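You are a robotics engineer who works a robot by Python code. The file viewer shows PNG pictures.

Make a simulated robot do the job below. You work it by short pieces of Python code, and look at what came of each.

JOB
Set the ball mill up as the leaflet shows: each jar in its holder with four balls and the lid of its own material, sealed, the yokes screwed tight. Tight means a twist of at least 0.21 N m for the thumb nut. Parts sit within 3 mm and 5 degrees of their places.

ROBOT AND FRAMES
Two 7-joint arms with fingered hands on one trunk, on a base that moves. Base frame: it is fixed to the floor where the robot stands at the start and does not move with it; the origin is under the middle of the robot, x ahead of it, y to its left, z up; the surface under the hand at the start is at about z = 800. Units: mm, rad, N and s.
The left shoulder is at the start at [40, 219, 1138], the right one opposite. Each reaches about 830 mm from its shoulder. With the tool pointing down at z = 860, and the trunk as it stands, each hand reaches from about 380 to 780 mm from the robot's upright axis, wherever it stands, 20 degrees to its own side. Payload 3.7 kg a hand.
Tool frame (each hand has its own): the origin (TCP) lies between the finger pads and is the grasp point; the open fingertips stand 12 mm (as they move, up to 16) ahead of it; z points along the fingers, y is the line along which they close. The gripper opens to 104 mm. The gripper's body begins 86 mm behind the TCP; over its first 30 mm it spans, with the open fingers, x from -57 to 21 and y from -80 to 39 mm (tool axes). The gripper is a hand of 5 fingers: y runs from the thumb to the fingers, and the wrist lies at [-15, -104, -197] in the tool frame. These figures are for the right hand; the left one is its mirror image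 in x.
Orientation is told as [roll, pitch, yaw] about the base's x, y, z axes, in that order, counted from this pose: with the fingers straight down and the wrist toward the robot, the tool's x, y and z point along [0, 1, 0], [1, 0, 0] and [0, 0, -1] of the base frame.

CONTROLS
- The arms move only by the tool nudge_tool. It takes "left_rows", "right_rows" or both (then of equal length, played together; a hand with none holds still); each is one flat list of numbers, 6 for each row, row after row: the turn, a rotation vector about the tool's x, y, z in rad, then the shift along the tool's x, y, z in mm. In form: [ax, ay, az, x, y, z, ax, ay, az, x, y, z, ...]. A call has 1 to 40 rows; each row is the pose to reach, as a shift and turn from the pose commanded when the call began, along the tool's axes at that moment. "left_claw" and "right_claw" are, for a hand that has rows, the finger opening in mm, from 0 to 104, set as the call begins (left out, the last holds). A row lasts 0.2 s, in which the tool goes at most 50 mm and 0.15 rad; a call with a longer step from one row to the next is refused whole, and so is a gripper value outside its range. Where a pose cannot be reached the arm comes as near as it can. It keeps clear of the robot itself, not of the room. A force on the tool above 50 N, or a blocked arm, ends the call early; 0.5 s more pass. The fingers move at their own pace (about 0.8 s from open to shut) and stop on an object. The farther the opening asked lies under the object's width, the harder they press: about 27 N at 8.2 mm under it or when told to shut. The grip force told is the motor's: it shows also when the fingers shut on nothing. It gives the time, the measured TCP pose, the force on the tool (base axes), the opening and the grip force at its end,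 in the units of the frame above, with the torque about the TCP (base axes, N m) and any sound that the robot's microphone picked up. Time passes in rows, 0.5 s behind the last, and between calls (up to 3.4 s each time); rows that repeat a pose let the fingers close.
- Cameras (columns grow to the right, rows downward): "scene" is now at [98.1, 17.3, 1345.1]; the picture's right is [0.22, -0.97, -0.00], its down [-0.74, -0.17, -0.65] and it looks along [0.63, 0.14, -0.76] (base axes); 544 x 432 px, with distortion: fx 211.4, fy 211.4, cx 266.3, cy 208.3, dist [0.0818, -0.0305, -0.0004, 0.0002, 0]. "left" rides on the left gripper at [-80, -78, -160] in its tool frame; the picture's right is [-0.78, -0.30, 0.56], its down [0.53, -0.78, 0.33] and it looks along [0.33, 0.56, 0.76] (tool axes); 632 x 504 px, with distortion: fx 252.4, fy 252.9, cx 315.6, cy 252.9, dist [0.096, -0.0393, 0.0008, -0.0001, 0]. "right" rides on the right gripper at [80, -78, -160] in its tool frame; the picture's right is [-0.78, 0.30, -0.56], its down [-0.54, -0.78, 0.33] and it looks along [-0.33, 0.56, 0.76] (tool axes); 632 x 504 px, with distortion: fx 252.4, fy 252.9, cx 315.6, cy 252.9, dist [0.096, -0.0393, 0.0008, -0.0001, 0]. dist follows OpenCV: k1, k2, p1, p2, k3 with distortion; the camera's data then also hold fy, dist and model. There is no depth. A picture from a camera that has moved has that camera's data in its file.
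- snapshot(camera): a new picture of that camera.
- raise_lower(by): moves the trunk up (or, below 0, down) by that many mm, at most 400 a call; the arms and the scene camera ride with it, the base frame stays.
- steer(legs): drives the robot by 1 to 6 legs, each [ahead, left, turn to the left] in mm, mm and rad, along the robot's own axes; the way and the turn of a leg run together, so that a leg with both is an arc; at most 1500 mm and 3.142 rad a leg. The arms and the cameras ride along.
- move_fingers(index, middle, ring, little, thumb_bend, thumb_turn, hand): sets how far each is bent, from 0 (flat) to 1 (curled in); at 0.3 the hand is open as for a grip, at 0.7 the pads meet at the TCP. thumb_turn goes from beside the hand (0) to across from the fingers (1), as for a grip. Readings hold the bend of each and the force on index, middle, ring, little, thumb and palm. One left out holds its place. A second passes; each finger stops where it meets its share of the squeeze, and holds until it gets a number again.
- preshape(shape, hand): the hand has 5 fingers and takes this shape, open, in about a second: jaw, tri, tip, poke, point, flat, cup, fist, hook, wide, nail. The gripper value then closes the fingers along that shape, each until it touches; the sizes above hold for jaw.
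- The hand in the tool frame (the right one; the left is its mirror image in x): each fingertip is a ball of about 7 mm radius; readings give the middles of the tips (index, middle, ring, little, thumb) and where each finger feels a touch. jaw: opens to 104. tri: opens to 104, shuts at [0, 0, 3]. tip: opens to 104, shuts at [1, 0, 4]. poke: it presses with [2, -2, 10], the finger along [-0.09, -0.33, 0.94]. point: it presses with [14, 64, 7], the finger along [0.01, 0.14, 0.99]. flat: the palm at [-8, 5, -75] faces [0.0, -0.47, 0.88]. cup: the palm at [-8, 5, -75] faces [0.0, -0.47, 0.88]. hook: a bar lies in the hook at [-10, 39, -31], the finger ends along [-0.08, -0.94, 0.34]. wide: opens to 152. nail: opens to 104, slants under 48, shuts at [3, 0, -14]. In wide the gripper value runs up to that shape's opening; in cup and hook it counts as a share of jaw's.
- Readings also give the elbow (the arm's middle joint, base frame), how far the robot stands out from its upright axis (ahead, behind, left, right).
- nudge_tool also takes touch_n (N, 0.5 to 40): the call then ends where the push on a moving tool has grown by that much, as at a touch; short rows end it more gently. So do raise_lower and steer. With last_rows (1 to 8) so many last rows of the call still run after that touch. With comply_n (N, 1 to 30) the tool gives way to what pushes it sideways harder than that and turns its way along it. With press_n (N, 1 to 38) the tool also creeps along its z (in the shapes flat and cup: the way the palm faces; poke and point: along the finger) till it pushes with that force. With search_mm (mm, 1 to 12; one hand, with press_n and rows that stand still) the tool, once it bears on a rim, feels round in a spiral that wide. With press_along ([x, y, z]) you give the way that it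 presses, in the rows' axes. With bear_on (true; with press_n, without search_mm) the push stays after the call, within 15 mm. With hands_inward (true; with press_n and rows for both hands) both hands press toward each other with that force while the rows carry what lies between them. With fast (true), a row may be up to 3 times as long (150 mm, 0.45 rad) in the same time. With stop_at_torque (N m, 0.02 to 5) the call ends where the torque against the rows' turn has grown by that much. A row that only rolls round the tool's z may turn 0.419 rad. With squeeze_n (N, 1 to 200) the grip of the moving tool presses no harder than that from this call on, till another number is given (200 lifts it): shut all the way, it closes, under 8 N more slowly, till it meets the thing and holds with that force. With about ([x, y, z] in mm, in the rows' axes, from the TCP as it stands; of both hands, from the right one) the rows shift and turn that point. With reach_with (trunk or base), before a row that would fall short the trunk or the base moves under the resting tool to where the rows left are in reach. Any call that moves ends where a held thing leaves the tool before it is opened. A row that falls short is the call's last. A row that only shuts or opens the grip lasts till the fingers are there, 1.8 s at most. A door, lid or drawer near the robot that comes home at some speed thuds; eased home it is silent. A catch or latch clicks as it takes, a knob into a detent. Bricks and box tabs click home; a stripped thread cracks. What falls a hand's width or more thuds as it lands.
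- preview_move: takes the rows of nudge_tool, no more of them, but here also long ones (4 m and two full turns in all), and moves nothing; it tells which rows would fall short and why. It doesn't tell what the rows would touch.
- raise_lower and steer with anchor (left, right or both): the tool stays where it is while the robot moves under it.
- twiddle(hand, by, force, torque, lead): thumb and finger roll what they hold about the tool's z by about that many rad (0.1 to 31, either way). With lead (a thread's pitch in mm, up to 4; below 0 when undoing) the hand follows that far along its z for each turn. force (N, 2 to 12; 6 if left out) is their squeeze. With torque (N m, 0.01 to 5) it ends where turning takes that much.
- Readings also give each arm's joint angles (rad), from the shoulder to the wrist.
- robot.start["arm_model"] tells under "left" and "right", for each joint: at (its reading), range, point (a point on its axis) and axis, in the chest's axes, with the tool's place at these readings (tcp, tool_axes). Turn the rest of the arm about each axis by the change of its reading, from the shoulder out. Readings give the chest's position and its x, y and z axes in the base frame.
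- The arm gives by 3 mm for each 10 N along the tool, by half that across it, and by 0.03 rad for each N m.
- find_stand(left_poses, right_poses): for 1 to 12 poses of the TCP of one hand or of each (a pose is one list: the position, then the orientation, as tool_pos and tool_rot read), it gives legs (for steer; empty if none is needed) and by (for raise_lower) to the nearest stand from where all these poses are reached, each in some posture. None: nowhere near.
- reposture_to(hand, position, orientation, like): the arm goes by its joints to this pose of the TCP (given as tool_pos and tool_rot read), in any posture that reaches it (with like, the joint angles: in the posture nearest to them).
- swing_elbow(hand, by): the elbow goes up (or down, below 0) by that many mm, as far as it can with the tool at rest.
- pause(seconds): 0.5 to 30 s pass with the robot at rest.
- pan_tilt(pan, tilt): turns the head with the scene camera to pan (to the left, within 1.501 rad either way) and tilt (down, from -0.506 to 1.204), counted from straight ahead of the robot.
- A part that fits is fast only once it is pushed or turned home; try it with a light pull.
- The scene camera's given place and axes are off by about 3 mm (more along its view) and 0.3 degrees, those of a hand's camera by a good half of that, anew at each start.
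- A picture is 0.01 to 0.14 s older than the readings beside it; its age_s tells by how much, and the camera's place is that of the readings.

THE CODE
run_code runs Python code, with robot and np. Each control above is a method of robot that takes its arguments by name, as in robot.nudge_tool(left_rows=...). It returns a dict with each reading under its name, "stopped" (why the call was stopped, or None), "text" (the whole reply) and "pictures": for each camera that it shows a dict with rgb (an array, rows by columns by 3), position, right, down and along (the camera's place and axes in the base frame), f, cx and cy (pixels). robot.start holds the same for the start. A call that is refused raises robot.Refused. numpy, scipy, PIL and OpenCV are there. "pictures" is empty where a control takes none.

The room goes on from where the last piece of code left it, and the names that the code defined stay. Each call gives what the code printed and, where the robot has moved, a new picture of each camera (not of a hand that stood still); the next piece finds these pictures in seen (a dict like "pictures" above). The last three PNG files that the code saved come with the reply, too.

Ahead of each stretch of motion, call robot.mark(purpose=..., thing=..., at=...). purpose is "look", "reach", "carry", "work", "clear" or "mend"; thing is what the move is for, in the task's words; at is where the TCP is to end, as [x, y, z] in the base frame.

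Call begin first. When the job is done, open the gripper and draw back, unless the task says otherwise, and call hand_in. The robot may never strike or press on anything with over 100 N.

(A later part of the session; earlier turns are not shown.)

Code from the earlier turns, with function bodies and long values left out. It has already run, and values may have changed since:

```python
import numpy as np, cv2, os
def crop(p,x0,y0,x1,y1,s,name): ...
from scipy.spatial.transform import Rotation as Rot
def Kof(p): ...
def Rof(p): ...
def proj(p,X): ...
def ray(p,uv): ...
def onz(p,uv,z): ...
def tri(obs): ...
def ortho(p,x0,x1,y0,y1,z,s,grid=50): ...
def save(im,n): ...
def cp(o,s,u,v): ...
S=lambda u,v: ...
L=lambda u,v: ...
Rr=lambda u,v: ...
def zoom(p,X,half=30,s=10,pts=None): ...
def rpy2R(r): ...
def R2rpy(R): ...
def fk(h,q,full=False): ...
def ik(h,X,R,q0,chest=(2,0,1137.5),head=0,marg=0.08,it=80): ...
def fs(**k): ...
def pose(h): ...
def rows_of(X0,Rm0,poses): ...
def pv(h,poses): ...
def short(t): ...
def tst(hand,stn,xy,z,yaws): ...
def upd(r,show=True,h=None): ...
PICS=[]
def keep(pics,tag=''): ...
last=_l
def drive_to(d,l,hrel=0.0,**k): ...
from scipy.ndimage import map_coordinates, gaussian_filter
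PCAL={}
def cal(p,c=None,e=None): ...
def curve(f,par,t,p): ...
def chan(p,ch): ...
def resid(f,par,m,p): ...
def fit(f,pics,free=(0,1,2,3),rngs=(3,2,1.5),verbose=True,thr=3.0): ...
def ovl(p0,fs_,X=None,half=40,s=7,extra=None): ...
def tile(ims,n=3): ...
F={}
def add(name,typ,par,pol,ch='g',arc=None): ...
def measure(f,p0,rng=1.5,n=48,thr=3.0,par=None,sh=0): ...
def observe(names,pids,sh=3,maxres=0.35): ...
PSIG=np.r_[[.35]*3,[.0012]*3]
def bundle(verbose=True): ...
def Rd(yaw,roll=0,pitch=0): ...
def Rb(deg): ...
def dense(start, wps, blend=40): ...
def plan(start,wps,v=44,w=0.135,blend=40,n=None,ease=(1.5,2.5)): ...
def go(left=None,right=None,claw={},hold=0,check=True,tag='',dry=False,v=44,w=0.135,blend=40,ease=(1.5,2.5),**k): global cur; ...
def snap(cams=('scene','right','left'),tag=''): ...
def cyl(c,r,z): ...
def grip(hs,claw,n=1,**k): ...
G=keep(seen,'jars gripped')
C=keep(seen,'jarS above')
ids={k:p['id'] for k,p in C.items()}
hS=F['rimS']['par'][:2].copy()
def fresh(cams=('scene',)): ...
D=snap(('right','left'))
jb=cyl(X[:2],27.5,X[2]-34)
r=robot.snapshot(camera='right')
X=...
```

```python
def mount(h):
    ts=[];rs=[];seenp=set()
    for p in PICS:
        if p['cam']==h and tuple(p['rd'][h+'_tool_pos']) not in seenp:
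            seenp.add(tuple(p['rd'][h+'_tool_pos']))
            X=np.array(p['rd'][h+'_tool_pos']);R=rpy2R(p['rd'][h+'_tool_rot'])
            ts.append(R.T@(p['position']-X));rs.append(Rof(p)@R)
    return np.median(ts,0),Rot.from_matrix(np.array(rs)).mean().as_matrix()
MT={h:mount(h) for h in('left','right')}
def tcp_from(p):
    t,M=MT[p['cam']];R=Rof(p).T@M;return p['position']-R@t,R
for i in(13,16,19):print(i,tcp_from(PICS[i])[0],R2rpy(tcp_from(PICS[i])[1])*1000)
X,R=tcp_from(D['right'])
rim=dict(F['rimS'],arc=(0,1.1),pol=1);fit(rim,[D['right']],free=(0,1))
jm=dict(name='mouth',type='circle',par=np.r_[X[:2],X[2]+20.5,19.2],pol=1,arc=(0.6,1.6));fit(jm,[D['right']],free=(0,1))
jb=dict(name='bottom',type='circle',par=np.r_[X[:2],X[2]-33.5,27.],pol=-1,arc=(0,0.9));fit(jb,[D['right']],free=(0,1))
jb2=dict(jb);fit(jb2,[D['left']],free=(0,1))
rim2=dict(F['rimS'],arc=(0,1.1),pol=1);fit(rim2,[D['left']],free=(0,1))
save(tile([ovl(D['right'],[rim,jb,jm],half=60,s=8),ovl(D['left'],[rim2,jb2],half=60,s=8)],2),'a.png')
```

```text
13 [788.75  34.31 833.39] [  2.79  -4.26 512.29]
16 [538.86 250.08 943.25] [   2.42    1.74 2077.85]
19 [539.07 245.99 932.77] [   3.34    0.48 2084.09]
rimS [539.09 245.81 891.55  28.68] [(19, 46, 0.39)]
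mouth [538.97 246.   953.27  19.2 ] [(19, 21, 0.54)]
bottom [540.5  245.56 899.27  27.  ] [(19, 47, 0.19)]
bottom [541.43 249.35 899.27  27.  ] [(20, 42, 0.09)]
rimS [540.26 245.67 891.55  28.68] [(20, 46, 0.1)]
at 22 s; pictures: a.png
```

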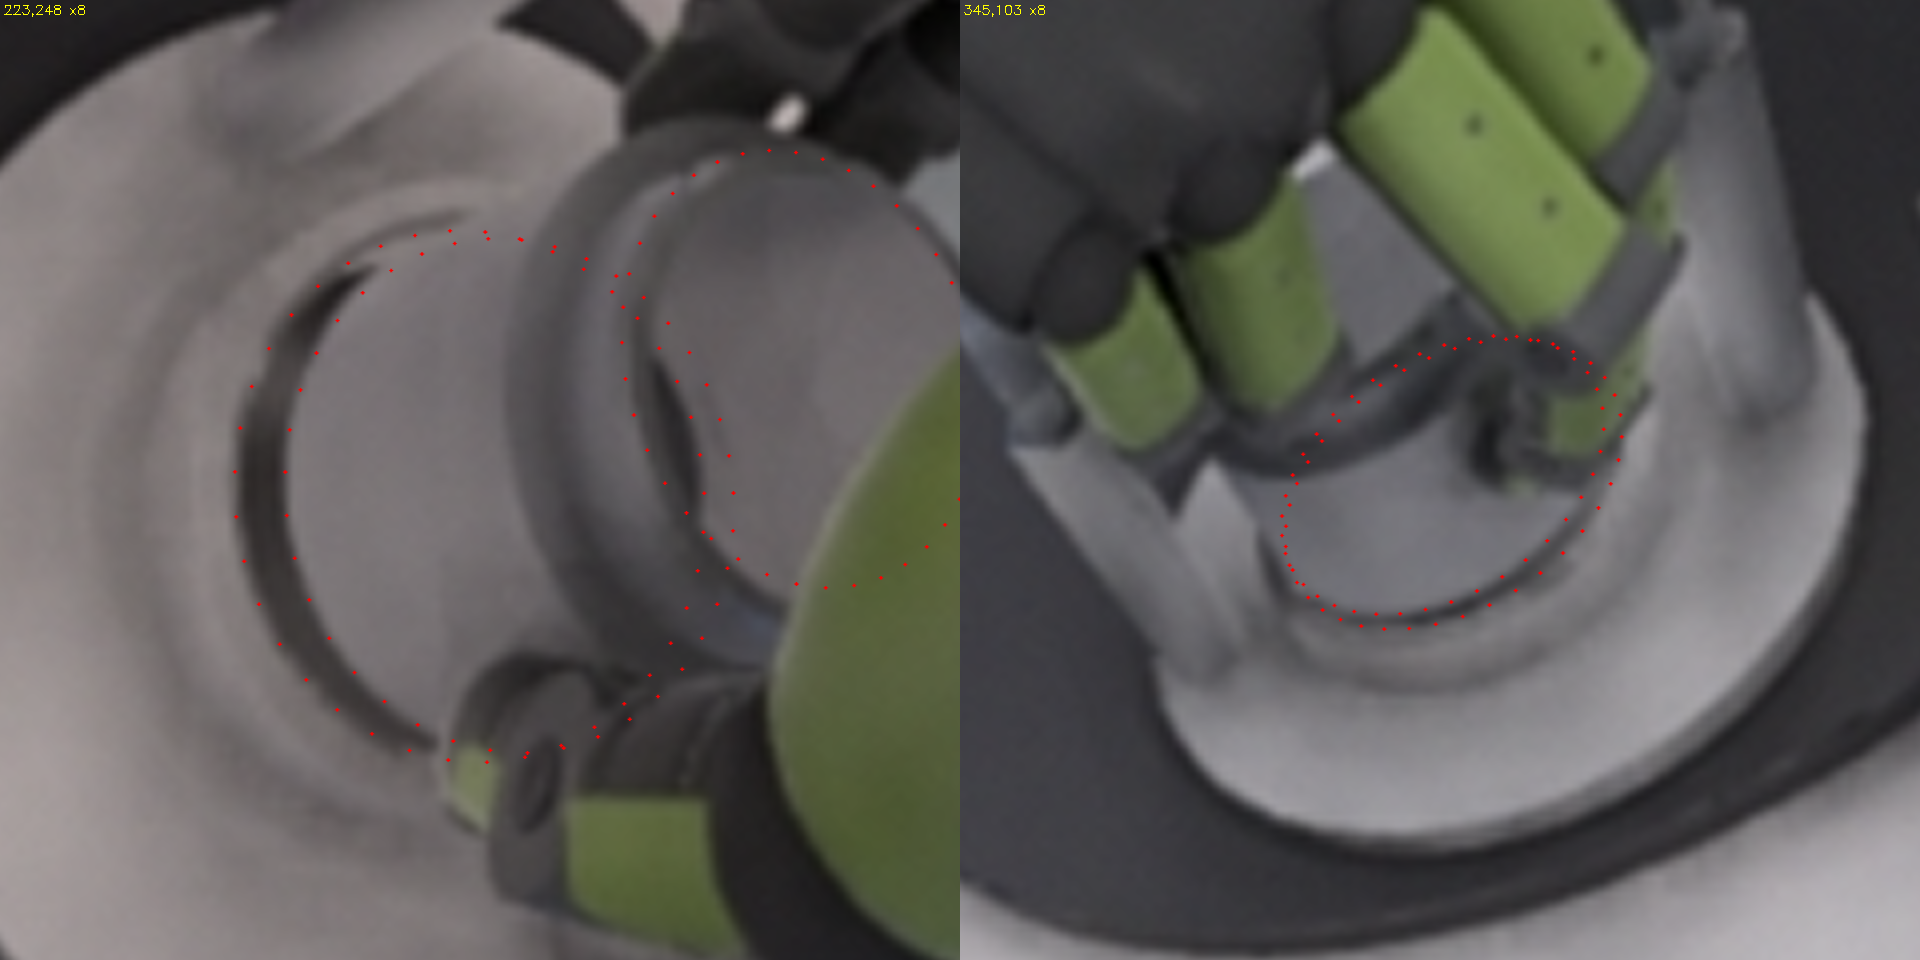

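```python
def rel(h,ds,R=None,**k):
    # rows given as base-frame offsets from the commanded pose
    Rm=pose(h)[1];rows=[]
    for d in ds: rows+=[0.,0.,0.]+[float(v) for v in Rm.T@np.array(d,float)]
    return upd(robot.nudge_tool(**{h+'_rows':rows},**k),h=h)
r=rel('right',[[-1.7,-1.3,-1]]+[[-1.7,-1.3,-z] for z in (4,7,10,13,16,18,20,22,24,26)],touch_n=8)
```

```text
t=24.5 stopped=stopped in row 11 (right hand): the force on the tool changed by as much as was asked; the commanded pose now lies on the row's line, as far along as the tool got
 right: [536.9, 244.1, 912.1] [0.002, 0.0, 2.086] F[-0.6, 0.8, -3.0] T[0.02, -0.01, 0.01] w=46.9 g=15.7 ff=[7.6, 8.0, 0.0, 0.0, 13.9, 0.1] ["right joints allow a turn about the tool's z of: [2.967, -2.793]", "stopped in row 11 (right hand): the force on the tool changed by as much as was asked; the commanded pose now lies on the row's line, as far along as the tool got"]
at 25 s; pictures: scene, right
```

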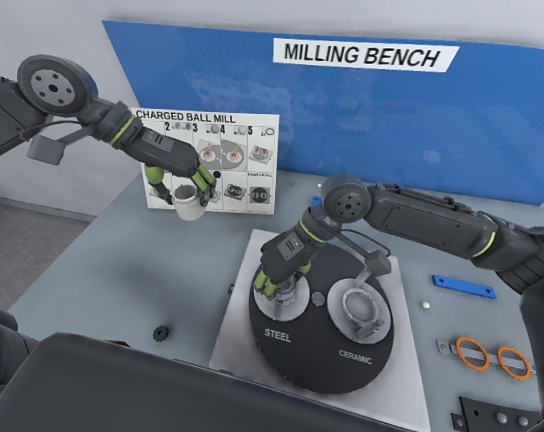

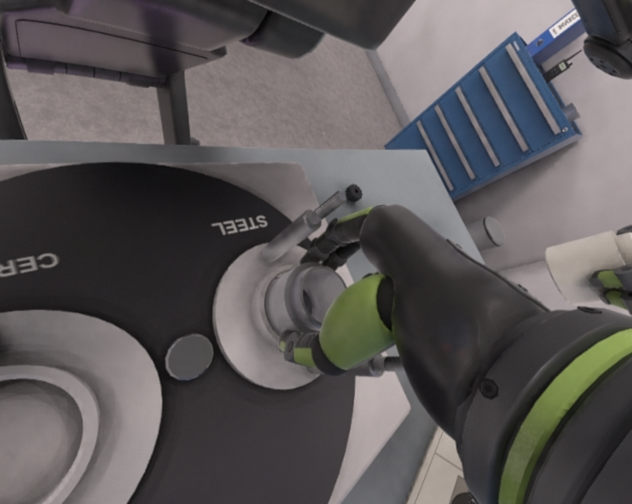

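```python
E=keep(seen,'jarS seated')
observe(['hub','plS'],[19,E['right']['id']],sh=3);observe(['plS'],[20],sh=3);bundle(False)
hS=F['rimS']['par'][:2].copy();hC=F['rimC']['par'][:2].copy();print(hS,hC)
fit(F['S2'],[PICS[10]],free=(0,1),thr=1.5);fit(F['S1'],[PICS[10],PICS[13]],free=(0,1),thr=1.5)
robot.mark(purpose='clear',thing='steel jar',at=[*hS,1030])
grip(['right'],64)
X,R=pose('right')
r=go(right=[([*X[:2],1025],R)],ease=(2,1))
robot.mark(purpose='carry',thing='ceramic jar',at=[*hC,912])
s2=F['S2']['par']
def go2(L,Rr_,claw={},delay={},hold=0,kw={},dry=False,**k):
    W={'left':L,'right':Rr_};pl={h:[pose(h)]*delay.get(h,0)+plan(pose(h),x,**kw.get(h,{})) for h,x in W.items()}
    n=max(len(p) for p in pl.values())+hold
    args={h+'_rows':rows_of(*pose(h),p+[p[-1]]*(n-len(p))) for h,p in pl.items()}
    t=robot.preview_move(**args)['text']
    if dry or not t.startswith('every'):
        print('rows',n,t)
        if dry: return pl
        raise RuntimeError('not in reach')
    for h,c in claw.items():args[h+'_claw']=float(c)
    print('rows',n)
    return upd(robot.nudge_tool(**args,**k))
r=go2([([*hC,1040],Rb(-130),45),([*hC,940],Rb(-130))],[([680,130,1035],None,60),([*s2[:2],900],Rb(20),30),([*s2[:2],850],Rb(20))],claw={'right':34},delay={'left':3},hold=1)
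```

```text
[538.14 245.9 ] [507.97  88.75]
S2 [885.12  42.14 806.5    6.5 ] [(10, 37, 0.25)]
S1 [959.25 199.11 806.5    6.5 ] [(10, 39, 0.39), (13, 38, 0.44)]
t=25.8 stopped=None
 right: [537.1, 242.7, 910.5] [0.002, 0.002, 2.084] F[0.0, 1.1, -0.2] T[-0.02, -0.02, 0.0] w=64.5 g=0.0 ff=[0.1, 0.0, 0.0, 0.1, 0.0, 0.0] ["right joints allow a turn about the tool's z of: [2.967, -2.793]"]
t=27.7 stopped=None
 right: [537.1, 244.1, 1026.5] [0.002, 0.002, 2.084] F[-0.7, 0.0, -0.1] T[0.02, 0.02, -0.01] w=64.5 g=0.1 ff=[0.0, 0.0, 0.1, 0.0, 0.0, 0.0] ["right joints allow a turn about the tool's z of: [3.665, -2.618]"]
rows 5 pics {}
rows 19
t=32.5 stopped=None
 left: [506.6, 87.1, 938.2] [0.002, 0.0, -2.458] F[0.2, -0.7, -1.7] T[0.01, -0.03, 0.03] w=46.5 g=14.3 ff=[7.2, 8.0, 0.0, 0.0, 14.1, 0.0]
 right: [884.0, 41.9, 850.9] [0.004, -0.002, 0.159] F[0.3, -0.6, 0.2] T[0.02, 0.0, 0.03] w=33.3 g=0.0 ff=[0.1, 0.0, 0.0, 0.1, 0.0, 0.1] ["left joints allow a turn about the tool's z of: [1.571, -2.618]", "right joints allow a turn about the tool's z of: [1.222, -0.873]"]
at 33 s; pictures: scene, right, left
```

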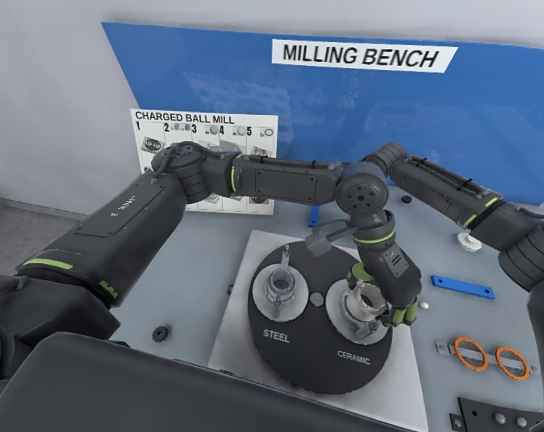

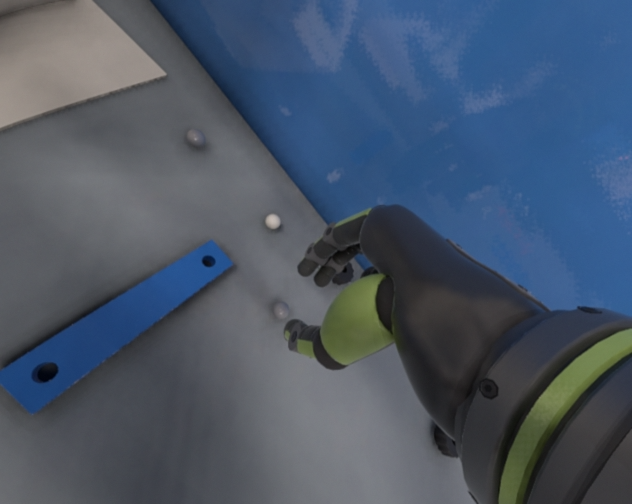

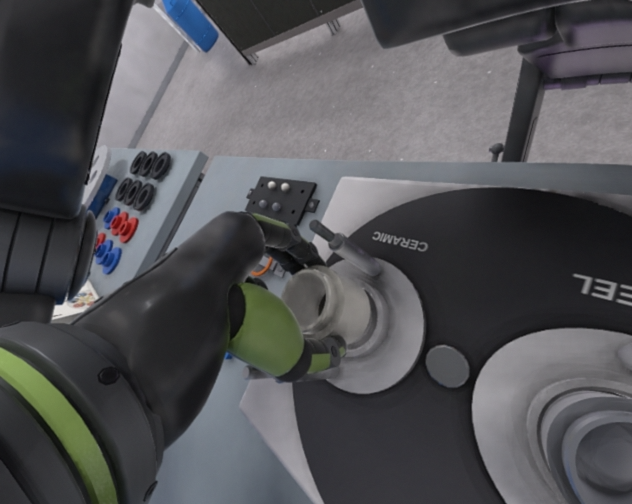

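```python
H=keep(seen,'jarC above');print({k:p['id'] for k,p in H.items()})
observe(['hub','plC','plS'],[H['left']['id']],sh=4)
observe(['Y1n','Y1f','C1'],[H['right']['id']],sh=4)
bundle()
MT={h:mount(h) for h in('left','right')}
X,R=tcp_from(H['left']);print(X,R2rpy(R)*1000,tcp_from(G['left'])[0])
rim=dict(F['rimC'],arc=(0,1.1),pol=1);fit(rim,[H['left']],free=(0,1))
jm=dict(name='mouth',type='circle',par=np.r_[X[:2],X[2]+19.5,19.2],pol=1,arc=(-0.6,1.6));fit(jm,[H['left']],free=(0,1))
jb=dict(name='bottom',type='circle',par=np.r_[X[:2],X[2]-35.5,27.3],pol=-1,arc=(0,1.1));fit(jb,[H['left']],free=(0,1))
jm2=dict(jm,arc=None);fit(jm2,[H['scene']],free=(0,1))
save(tile([ovl(H['left'],[rim,jb,jm],half=60,s=8),ovl(H['scene'],[F['rimC'],jb,jm2],half=40,s=12)],2),'a.png')
```

```text
{'scene': 24, 'right': 25, 'left': 26}
scene [1.26 1.77 0.91] [ 0.  -0.1 -0.1] sd [0.61 0.9  0.89]
left [ 2.65 -1.25 -1.66] [ 0.   -0.09  0.06] sd [0.62 0.54 0.85]
right [ 1.88  1.14 -2.41] [ 0.07 -0.14 -0.06] sd [0.6  0.46 0.81]
C1 [949.09  97.28 809.24   6.44] sd [0.49 0.39 1.15] [(0, 0.37), (1, 0.15), (2, 0.14), (4, 0.31), (6, 0.35), (7, 0.27), (8, 0.34), (10, 0.27), (11, 0.45), (13, 0.41), (14, 0.58), (25, 0.66)]
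C2 [544.03 -98.33 807.98   6.71] sd [0.34 0.3  1.13] [(0, 0.71), (1, 0.27), (2, 0.19), (4, 0.2), (6, 0.19), (9, 0.22)]
R1 [ 452.2  -146.94  810.81   29.13] sd [0.33 0.34 1.16] [(0, 0.41), (1, 0.18), (4, 0.17), (6, 0.25), (9, 0.25)]
R2 [ 437.25 -222.76  810.62   29.18] sd [0.37 0.43 1.21] [(0, 0.35), (1, 0.19), (4, 0.16), (6, 0.28), (9, 0.28)]
Y1f [875.92 115.13 811.4    4.31] sd [0.38 0.34 1.11] [(1, 0.22), (2, 0.35), (4, 0.21), (6, 0.19), (7, 0.18), (8, 0.4), (10, 0.23), (11, 0.25), (13, 0.14), (14, 0.22), (25, 0.39)]
Y1n [777.87 134.54 811.48   4.54] sd [0.28 0.29 1.06] [(1, 0.21), (2, 0.23), (4, 0.2), (6, 0.23), (7, 0.48), (8, 0.44), (10, 0.18), (11, 0.39), (13, 0.17), (14, 0.26), (25, 0.39)]
Y2l [ 603.97 -160.59  810.57    3.83] sd [0.39 0.35 1.13] [(0, 0.32), (1, 0.19), (2, 0.29), (4, 0.17), (6, 0.13), (7, 0.33), (9, 0.44)]
Y2r [ 583.08 -258.23  810.35    3.81] sd [0.49 0.49 1.25] [(0, 0.07), (1, 0.07), (4, 0.11), (6, 0.19), (9, 0.19)]
hub [523.38 166.92 874.37  13.92] sd [0.22 0.22 1.07] [(0, 0.22), (2, 0.22), (4, 0.2), (6, 0.2), (9, 0.23), (16, 0.19), (19, 0.28), (22, 0.2), (26, 0.26)]
jarC [700.29 450.57 854.32  18.87] sd [0.51 0.36 1.19] [(0, 0.48), (2, 0.4), (6, 0.21), (8, 0.19), (9, 0.25), (11, 0.3)]
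jarS [790.53  32.76 854.27  19.18] sd [0.33 0.31 1.09] [(0, 0.21), (1, 0.19), (2, 0.27), (4, 0.21), (6, 0.2), (7, 0.18), (8, 0.24), (10, 0.18), (11, 0.33), (9, 0.24)]
lidC [ 726.91 -297.19  812.36   28.22] sd [0.63 0.58 1.33] [(0, 0.14), (1, 0.15), (2, 0.11), (4, 0.14), (6, 0.21), (7, 0.19)]
plC [508.23  88.63 877.39  61.18] sd [0.28 0.26 1.14] [(0, 0.15), (2, 0.1), (4, 0.13), (6, 0.11), (9, 0.11)]
plS [538.7  245.46 877.61  61.07] sd [0.27 0.29 1.13] [(0, 0.21), (2, 0.16), (6, 0.1), (9, 0.12), (16, 0.3), (17, 0.23), (20, 0.28)]
rimC [507.94  88.44 891.6   28.39] sd [0.25 0.25 1.06] [(0, 0.27), (2, 0.24), (4, 0.23), (6, 0.22), (9, 0.19)]
rimS [538.07 245.5  891.62  28.65] sd [0.27 0.28 1.05] [(0, 0.38), (2, 0.19), (4, 0.13), (6, 0.24), (9, 0.24), (17, 0.35)]
[506.57  86.89 938.73] [    1.8      1.11 -2457.52] [700.65 451.75 833.41]
rimC [508.24  88.5  891.6   28.39] [(26, 48, 0.1)]
mouth [506.65  88.02 958.23  19.2 ] [(26, 30, 0.08)]
bottom [506.04  87.92 903.23  27.3 ] [(26, 39, 0.11)]
mouth [505.54  87.81 958.23  19.2 ] [(24, 35, 0.25)]
at 33 s; pictures: a.png
```

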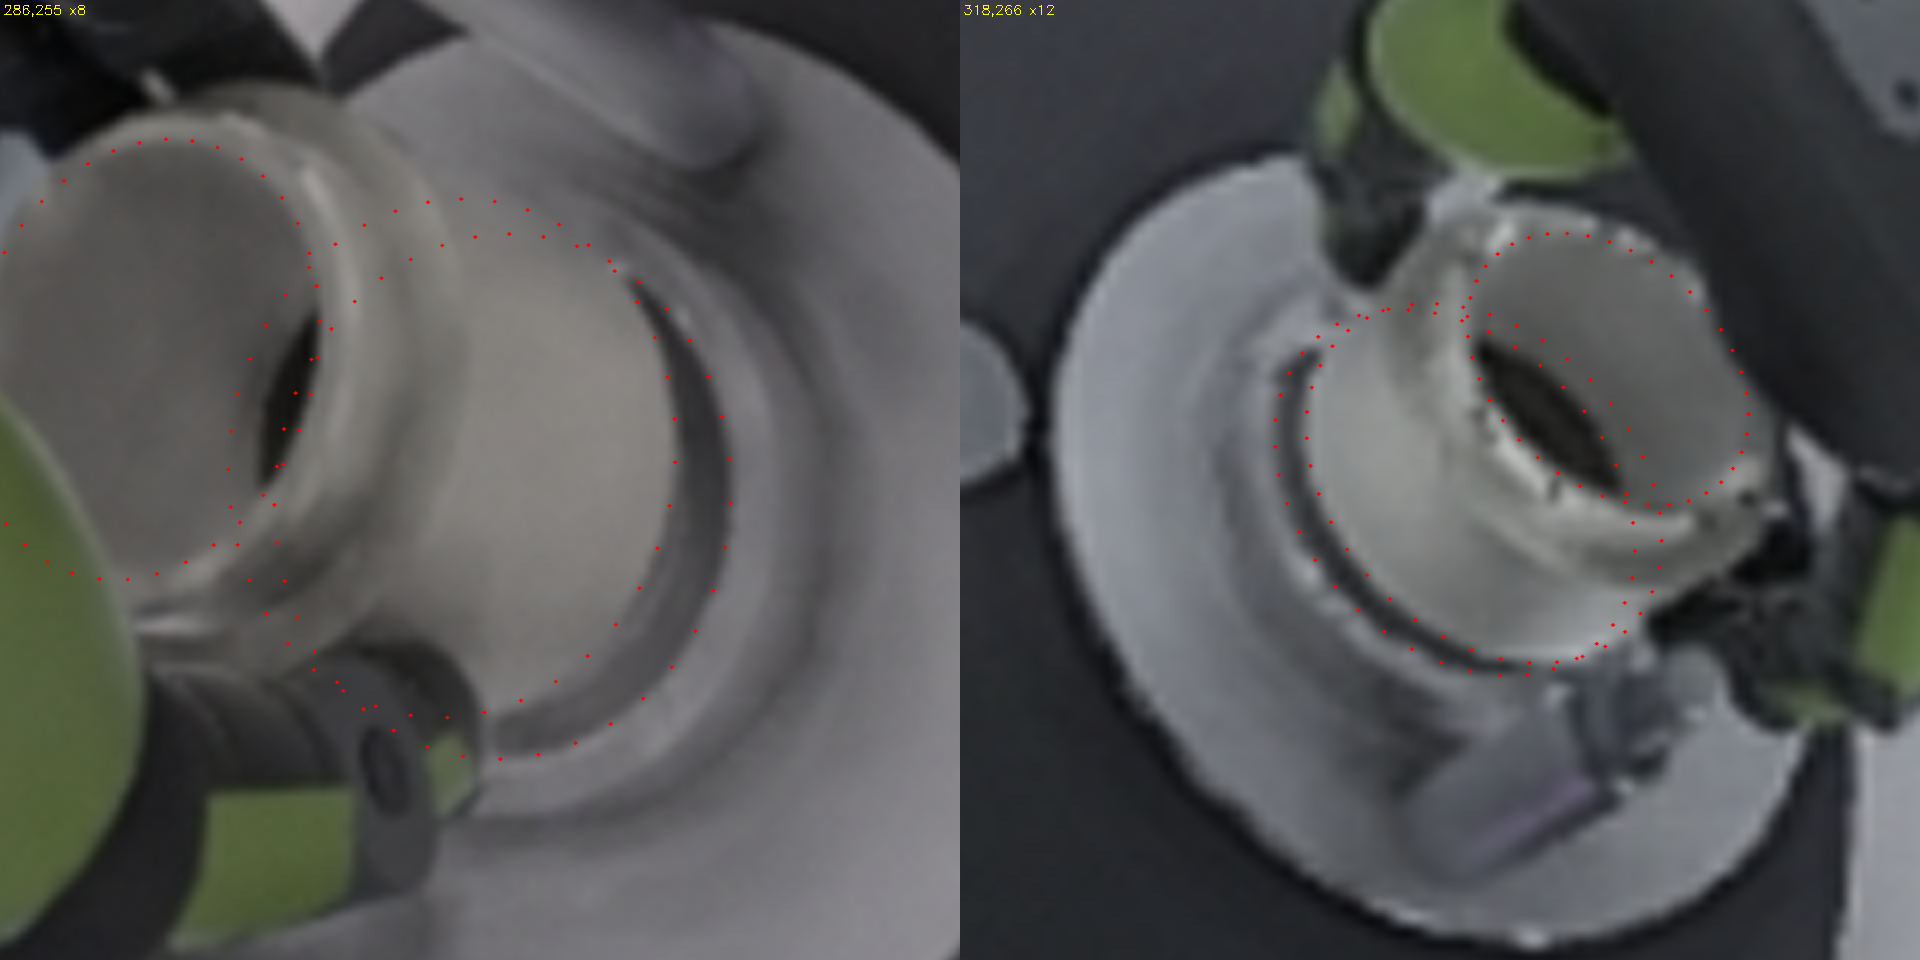

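```python
r=rel('left',[[1.5,0,-3],[2.2,0,-7]]+[[2.2,0,-z] for z in (11,15,19,23,26,28,30,32,34)],touch_n=8)
```

```text
t=35.2 stopped=stopped in row 11 (left hand): the force on the tool changed by as much as was asked; the commanded pose now lies on the row's line, as far along as the tool got
 left: [508.8, 88.8, 912.7] [0.002, 0.0, -2.456] F[0.5, -0.1, 0.5] T[-0.02, 0.0, 0.01] w=46.7 g=14.9 ff=[7.8, 8.6, 0.1, 0.1, 15.2, 0.0] ["left joints allow a turn about the tool's z of: [1.571, -2.793]", "stopped in row 11 (left hand): the force on the tool changed by as much as was asked; the commanded pose now lies on the row's line, as far along as the tool got"]
at 35 s; pictures: scene, left
```

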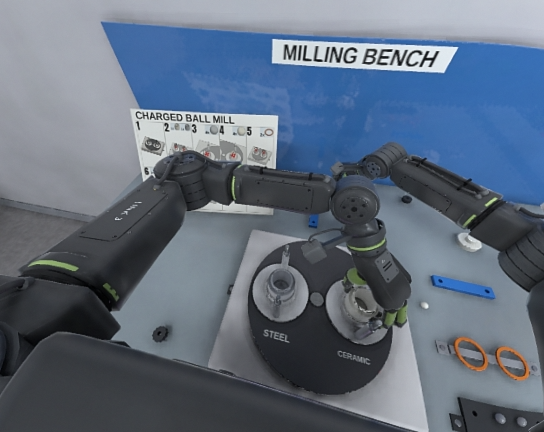

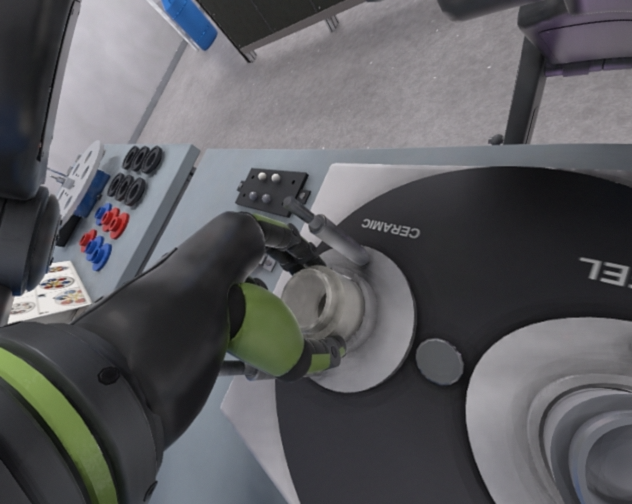

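```python
I=keep(seen,'jarC seated');print({k:p['id'] for k,p in I.items()})
c=lambda i:cal(PICS[i])
print('TR',tri([(c(6),np.array([278.4,111.7])),(c(7),np.array([204.9,5.4])),(c(8),np.array([359,135.]))]))
print('BR',tri([(c(6),np.array([273.2,212.5])),(c(7),np.array([97.9,204.6])),(c(8),np.array([452,253.]))]))
print('TL',tri([(c(6),cp((122,98),9,65,65)),(c(2),cp((150,105),6,68,655))]))
print('foot',onz(c(7),np.array([189,148.]),803))
print('wall',onz(c(25),[[150,0],[240,120],[320,215]],801))
print(last['chest position'],last['left_elbow'],last['right_elbow'])
save(tile([zoom(c(25),[884,43,808],20,15),zoom(c(25),[959,199,808],20,15),zoom(c(25),[949,97,808],20,15),zoom(c(10),[884,43,808],20,15),zoom(c(10),[959,199,808],20,15),zoom(c(13),[959,199,808],20,15)]),'a.png')
save(tile([zoom(c(4),[335,-160,812],75,6),zoom(c(26),[335,-160,812],45,10)],2),'b.png')
```

```text
{'scene': 27, 'right': 28, 'left': 29}
TR (array([ 957.21,  257.15, 1064.58]), [array([0.05, 0.25]), array([-0.38, -0.19]), array([-0.23, -0.44])])
BR (array([807.77, 262.09, 804.94]), [array([0.3 , 0.33]), array([-1.37,  0.03]), array([-0.84, -0.75])])
TL (array([ 970.47,  675.13, 1064.69]), [array([0.06, 0.32]), array([-0.24, -0.2 ])])
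foot [999.49 256.05 803.  ]
wall [[1061.96  327.98  801.  ]
 [1029.21  191.82  801.  ]
 [1009.6    59.28  801.  ]]
[271.3, 271.2, 1147.7] [655.3, 433.8, 1084.8] [522.6, -121.1, 1073.1]
at 35 s; pictures: a.png, b.png
```

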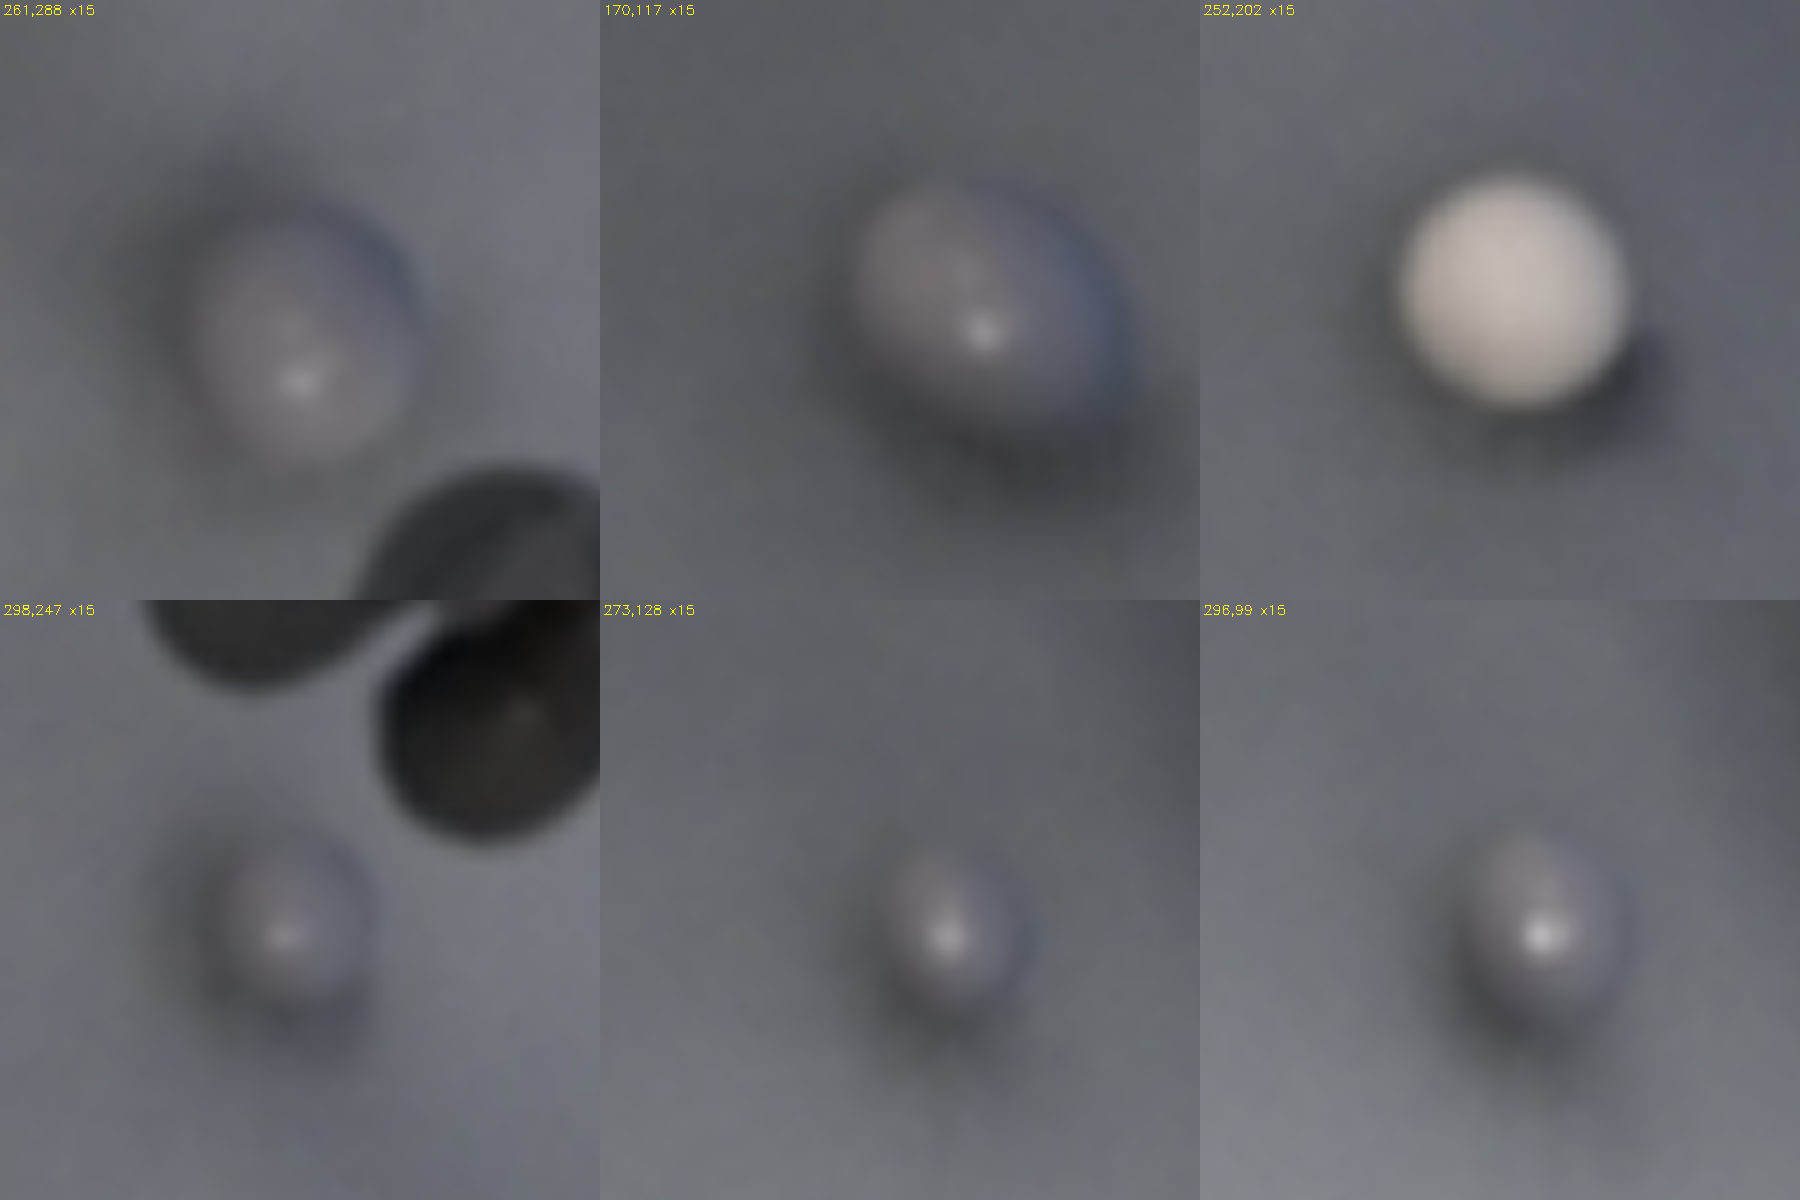

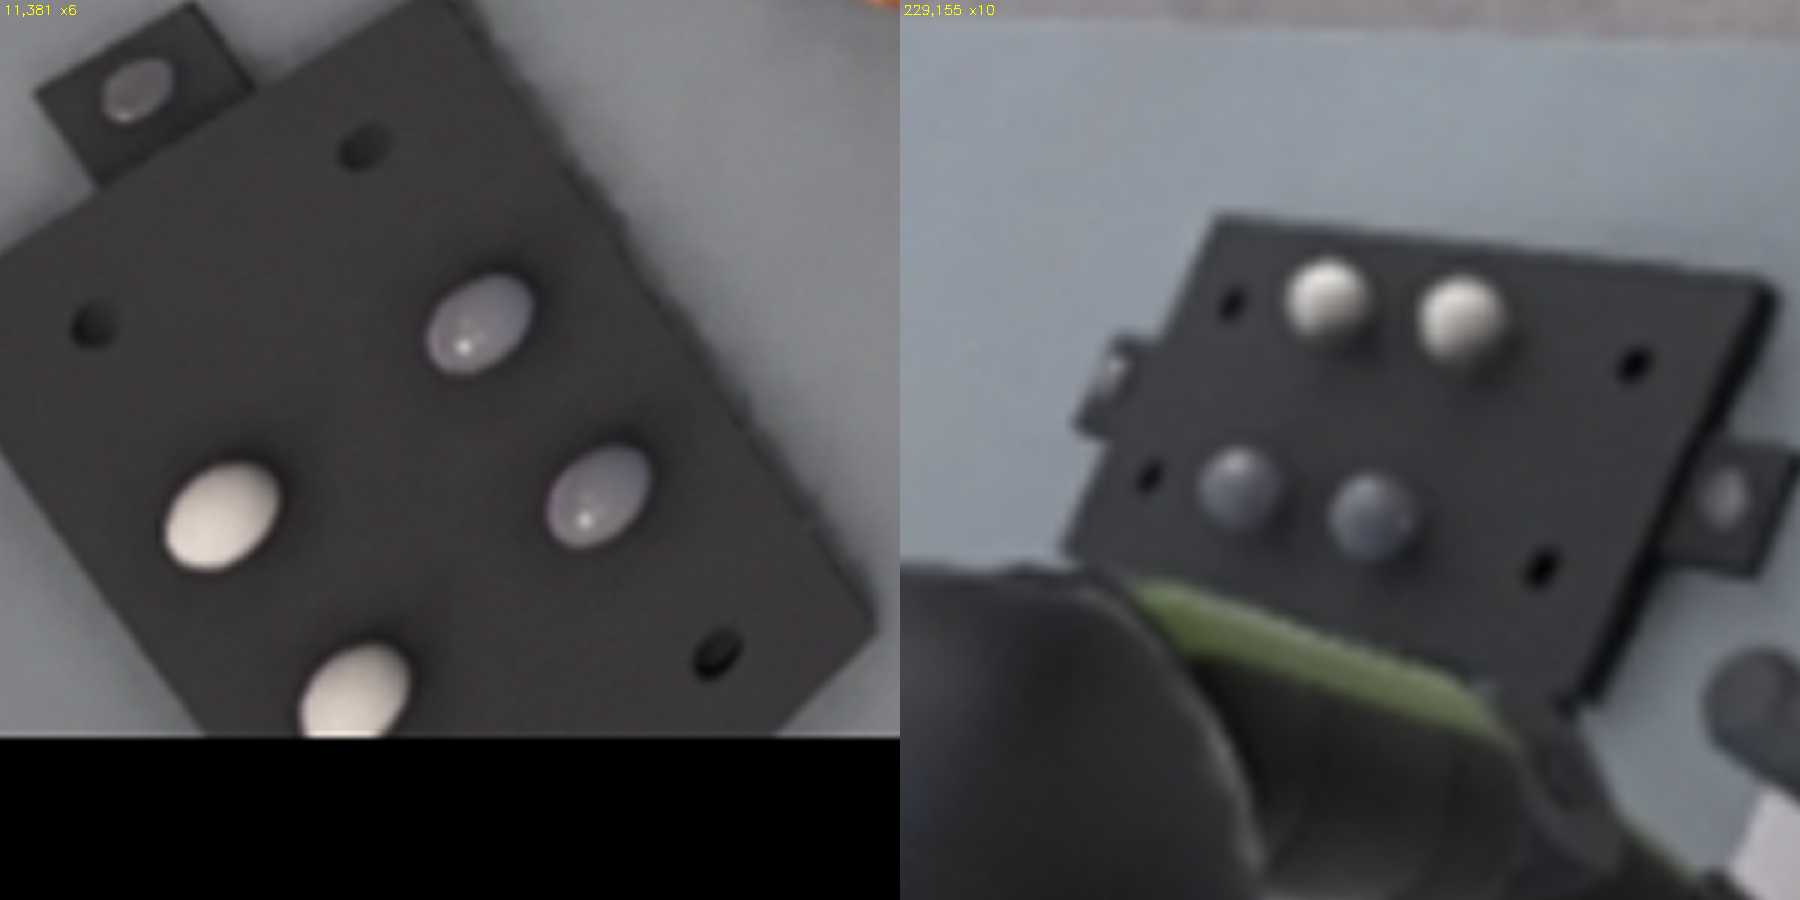

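```python
def chan(p,ch):
    im=p['rgb'].astype(float)
    if ch=='g': return im.mean(2)
    if ch=='o': return im[...,0]-im[...,2]
    if ch=='b': return im[...,2]-im[...,0]
    if ch=='p': return 2*gaussian_filter(im[...,0]+im[...,2]-2*im[...,1],0.6)
print('S2',tri([(c(25),np.array([280.8,309.7])),(c(10),np.array([317.4,268.0]))]),onz(c(25),[280.8,309.7],808.5))
print('S1',tri([(c(25),np.array([195.6,136.8])),(c(10),np.array([296.4,149.5])),(c(13),np.array([318.7,120.2]))]),onz(c(25),[195.6,136.8],808.5))
for n,x in(('S2',[884,43]),('S1',[959,199])):
    add(n,'sphere',[*x,808.5,6.7],-1,'p');fit(F[n],[PICS[25]],free=(0,1,3),thr=1.)
f=dict(F['C1']);f['par']=f['par'].copy();f['par'][2]=808.5;fit(f,[PICS[25]],free=(0,1,3))
for n,a,b in(('S3',(480,324),(1372,517)),('S4',(600,497),(1240,488)),('C3',(222,517),(1461,319)),('C4',(355,697),(1328,300))):
    X,e=tri([(c(4),cp((11,381),6,*a)),(c(26),cp((229,155),10,b[0]-900,b[1]))]);add(n,'sphere',[*X,7],-1)
    fit(F[n],[PICS[i] for i in(0,4,26,29)])
for n,a,b in(('h1',(365,147),(1542,568)),('h2',(93,325),(1635,365)),('h3',(718,655),(1150,477))):
    print(n,tri([(c(4),cp((11,381),6,*a)),(c(26),cp((229,155),10,b[0]-900,b[1]))]))
print(tcp_from(PICS[25])[0],last['right_tool_pos'],last['right_fingertips'])
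```

```text
S2 (array([882.7 ,  42.04, 807.55]), [array([0.25, 0.  ]), array([-0.17, -0.06])]) [882.14  42.54 808.5 ]
S1 (array([963.53, 196.46, 807.92]), [array([0.2, 0.2]), array([-0.22, -0.32]), array([0.16, 0.2 ])]) [963.06 196.43 808.5 ]
S2 [881.91  43.16 808.5    6.98] [(25, 43, 0.35)]
S1 [960.33 197.5  808.5    7.45] [(25, 22, 0.33)]
C1 [949.43  97.41 808.5    7.05] [(25, 48, 0.1)]
S3 [ 350.53 -145.53  814.5     7.41] [(0, 48, 0.1), (4, 48, 0.1), (26, 48, 0.1), (29, 48, 0.6)]
S4 [ 342.95 -184.82  814.59    7.31] [(0, 48, 0.25), (4, 48, 0.19), (26, 48, 0.1), (29, 48, 0.59)]
C3 [ 311.31 -137.98  814.53    7.4 ] [(0, 48, 0.12), (4, 48, 0.08), (26, 37, 0.11), (29, 39, 0.57)]
C4 [ 303.69 -177.17  814.4     7.4 ] [(0, 48, 0.08), (4, 27, 0.09), (26, 36, 0.11), (29, 42, 0.61)]
h1 (array([ 358.02, -106.3 ,  807.49]), [array([-0.16,  0.08]), array([-0.04,  0.07])])
h2 (array([318.48, -98.46, 807.7 ]), [array([ 0.41, -0.19]), array([ 0.08, -0.18])])
h3 (array([ 334.85, -224.46,  807.19]), [array([-0.23,  0.18]), array([-0.05,  0.1 ])])
[884.27  41.8  851.26] [884.1, 42.2, 850.7] [[9.6, 23.7, 3.7], [-8.0, 23.9, 4.1], [-24.2, -7.6, -55.1], [-36.3, -8.2, -62.0], [-0.3, -23.8, 3.2]]
at 35 s; pictures: none, as the robot has not moved
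```

```python
robot.mark(purpose='clear',thing='ceramic jar',at=[570,450,1040])
grip(['left'],64)
X,R=pose('left')
r=go(left=[([*X[:2],1050],R,30),([570,450,1045],Rb(-75))],blend=30)
def settled(h):
    p=keep({h:robot.snapshot(camera=h)['pictures'][h]},'settled')[h]
    X,R=tcp_from(p);Xr,Rr_=pose(h)
    return p,0.7*X+0.3*Xr,Rot.from_matrix([R,R,Rr_]).mean().as_matrix()
p,X,R=settled('right');print(X,last['right_tool_pos'])
robot.mark(purpose='reach',thing='steel ball',at=[882,42,812])
b=np.array([882.4,42.3]);t=b-1.5*R[:2,1]-0.4*R[:2,0];d=t-X[:2];print(d)
r=rel('right',[[*(d*.6),-8],[*d,-20],[*d,-28],[*d,817-X[2]]])
r=rel('right',[[0,0,-z] for z in(1.5,3,4.5,6,7.5,9)],touch_n=2)
print(last['right_fingertips'],last.get('right_touch'))
```

```text
t=36.5 stopped=None
 left: [509.0, 87.8, 912.3] [0.002, 0.002, -2.456] F[0.2, 0.5, -0.2] T[-0.02, 0.02, 0.0] w=64.3 g=0.0 ff=[0.0, 0.0, 0.1, 0.0, 0.1, 0.0] ["left joints allow a turn about the tool's z of: [1.571, -2.793]"]
t=40.4 stopped=None
 left: [571.6, 450.3, 1044.8] [-0.003, -0.001, -1.497] F[-0.5, 0.0, -1.0] T[0.01, 0.03, -0.01] w=64.2 g=0.0 ff=[0.0, 0.0, 0.1, 0.1, 0.0, 0.0] ["left joints allow a turn about the tool's z of: [3.142, -0.349]"]
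rows 14 pics {}
[883.88  43.96 851.3 ] [884.3, 42.8, 850.0]
[-2.9  -2.29]
t=42.4 stopped=None
 right: [881.6, 40.0, 815.8] [0.002, -0.002, 0.159] F[-0.4, 0.0, 0.3] T[0.0, -0.01, 0.04] w=33.3 g=0.1 ff=[0.0, 0.1, 0.0, 0.0, 0.0, 0.0] ["right joints allow a turn about the tool's z of: [1.571, -0.873]"]
t=43.9 stopped=stopped in row 5 (right hand): the force on the tool changed by as much as was asked; the commanded pose now lies on the row's line, as far along as the tool got
 right: [880.9, 40.0, 811.8] [0.002, -0.002, 0.159] F[-0.4, 0.0, 0.7] T[0.01, 0.0, 0.03] w=33.7 g=0.0 ff=[0.3, 0.4, 0.0, 0.0, 0.0, 0.1] ["right joints allow a turn about the tool's z of: [1.571, -0.873]", "stopped in row 5 (right hand): the force on the tool changed by as much as was asked; the commanded pose now lies on the row's line, as far along as the tool got"]
[[9.6, 23.7, 3.7], [-8.5, 24.2, 3.7], [-24.2, -7.6, -55.1], [-36.3, -8.2, -62.0], [-0.3, -23.8, 3.2]] [[13.5, 24.7, 11.6], [-12.9, 23.0, 12.0], None, None, None]
at 44 s; pictures: scene, right, left
```

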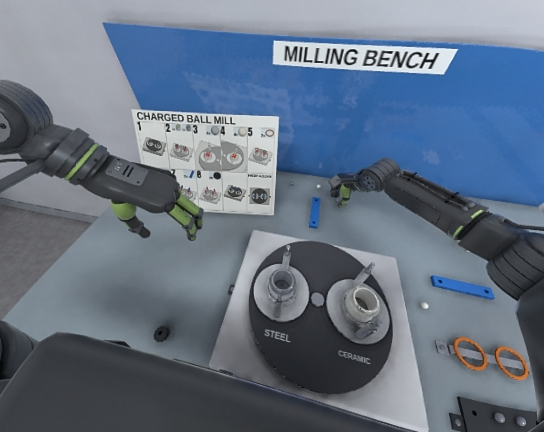

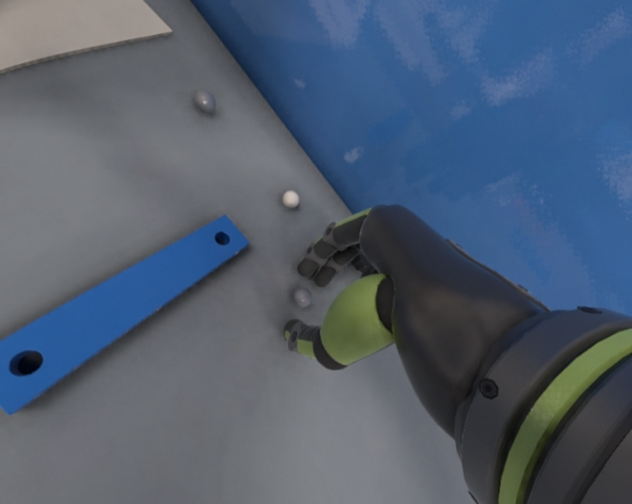

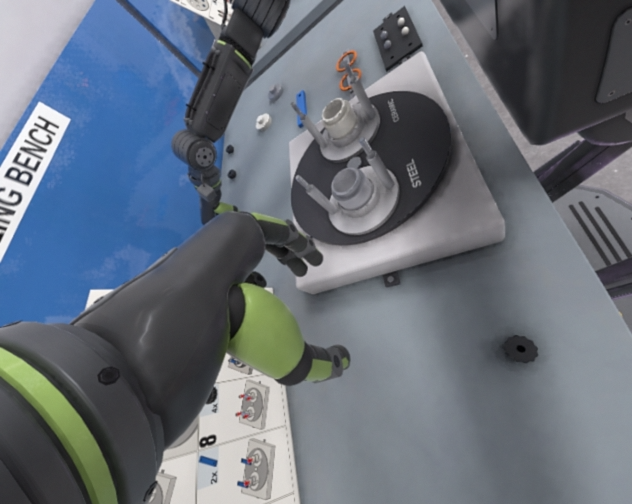

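```python
J=keep(seen,'S2 down');p=J['right']
def intool(p,Xw):
    X,R=tcp_from(p);return R.T@(np.array(Xw)-X)
def toolpts(p,Ts):
    X,R=tcp_from(p);return X+np.atleast_2d(Ts)@R.T
f=dict(name='b',type='sphere',par=np.array([882.4,42.3,807.5,7.4]),pol=-1,ch='p');fit(f,[p],free=(0,1),thr=1)
print(intool(p,f['par'][:3]))
save(ovl(p,[f],half=60,s=8,extra=toolpts(p,last['right_fingertips'])),'a.png')
```

```text
b [880.48  42.63 807.5    7.4 ] [(32, 46, 0.51)]
[3.46 0.14 4.14]
at 44 s; pictures: a.png
```

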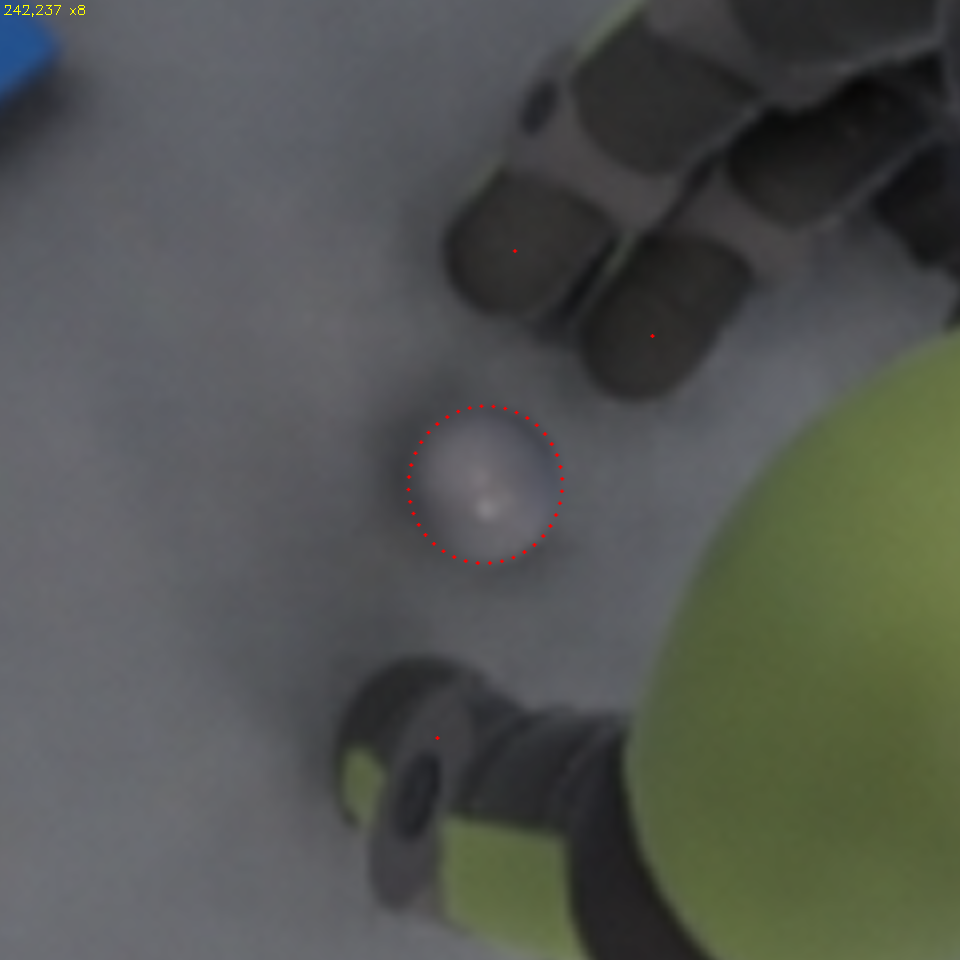

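```python
def trel(h,rows,**k):
    return upd(robot.nudge_tool(**{h+'_rows':[float(v) for r_ in rows for v in (list(r_) if len(r_)==6 else [0,0,0]+list(r_))]},**k),h=h)
r=trel('right',[[2.6,-0.5,-0.3]],right_claw=26)
r=grip(['right'],0,squeeze_n=7)
print(last['right_fingertips'],last.get('right_touch'))
```

```text
t=44.6 stopped=None
 right: [880.5, 42.1, 811.5] [-0.001, -0.003, 0.161] F[0.1, 0.4, 1.3] T[0.02, 0.0, -0.02] w=22.9 g=0.0 ff=[1.6, 1.4, 0.0, 0.0, 2.7, 0.1] ["right joints allow a turn about the tool's z of: [1.571, -0.873]"]
t=45.4 stopped=None
 right: [880.4, 42.3, 811.9] [0.001, -0.001, 0.161] F[0.6, 0.4, 3.3] T[-0.01, 0.01, 0.0] w=6.0 g=0.9 ff=[0.5, 2.2, 0.0, 0.1, 3.4, 0.0] ["right joints allow a turn about the tool's z of: [1.571, -0.873]"]
[[9.2, 10.4, 4.5], [-9.0, 11.7, 4.9], [-24.5, -7.3, -54.5], [-36.1, -8.3, -63.0], [0.6, -12.8, 3.5]] [[3.5, 6.4, 4.4], [-6.1, 6.5, 5.9], None, None, [1.5, -10.8, 7.7]]
at 45 s; pictures: scene, right
```

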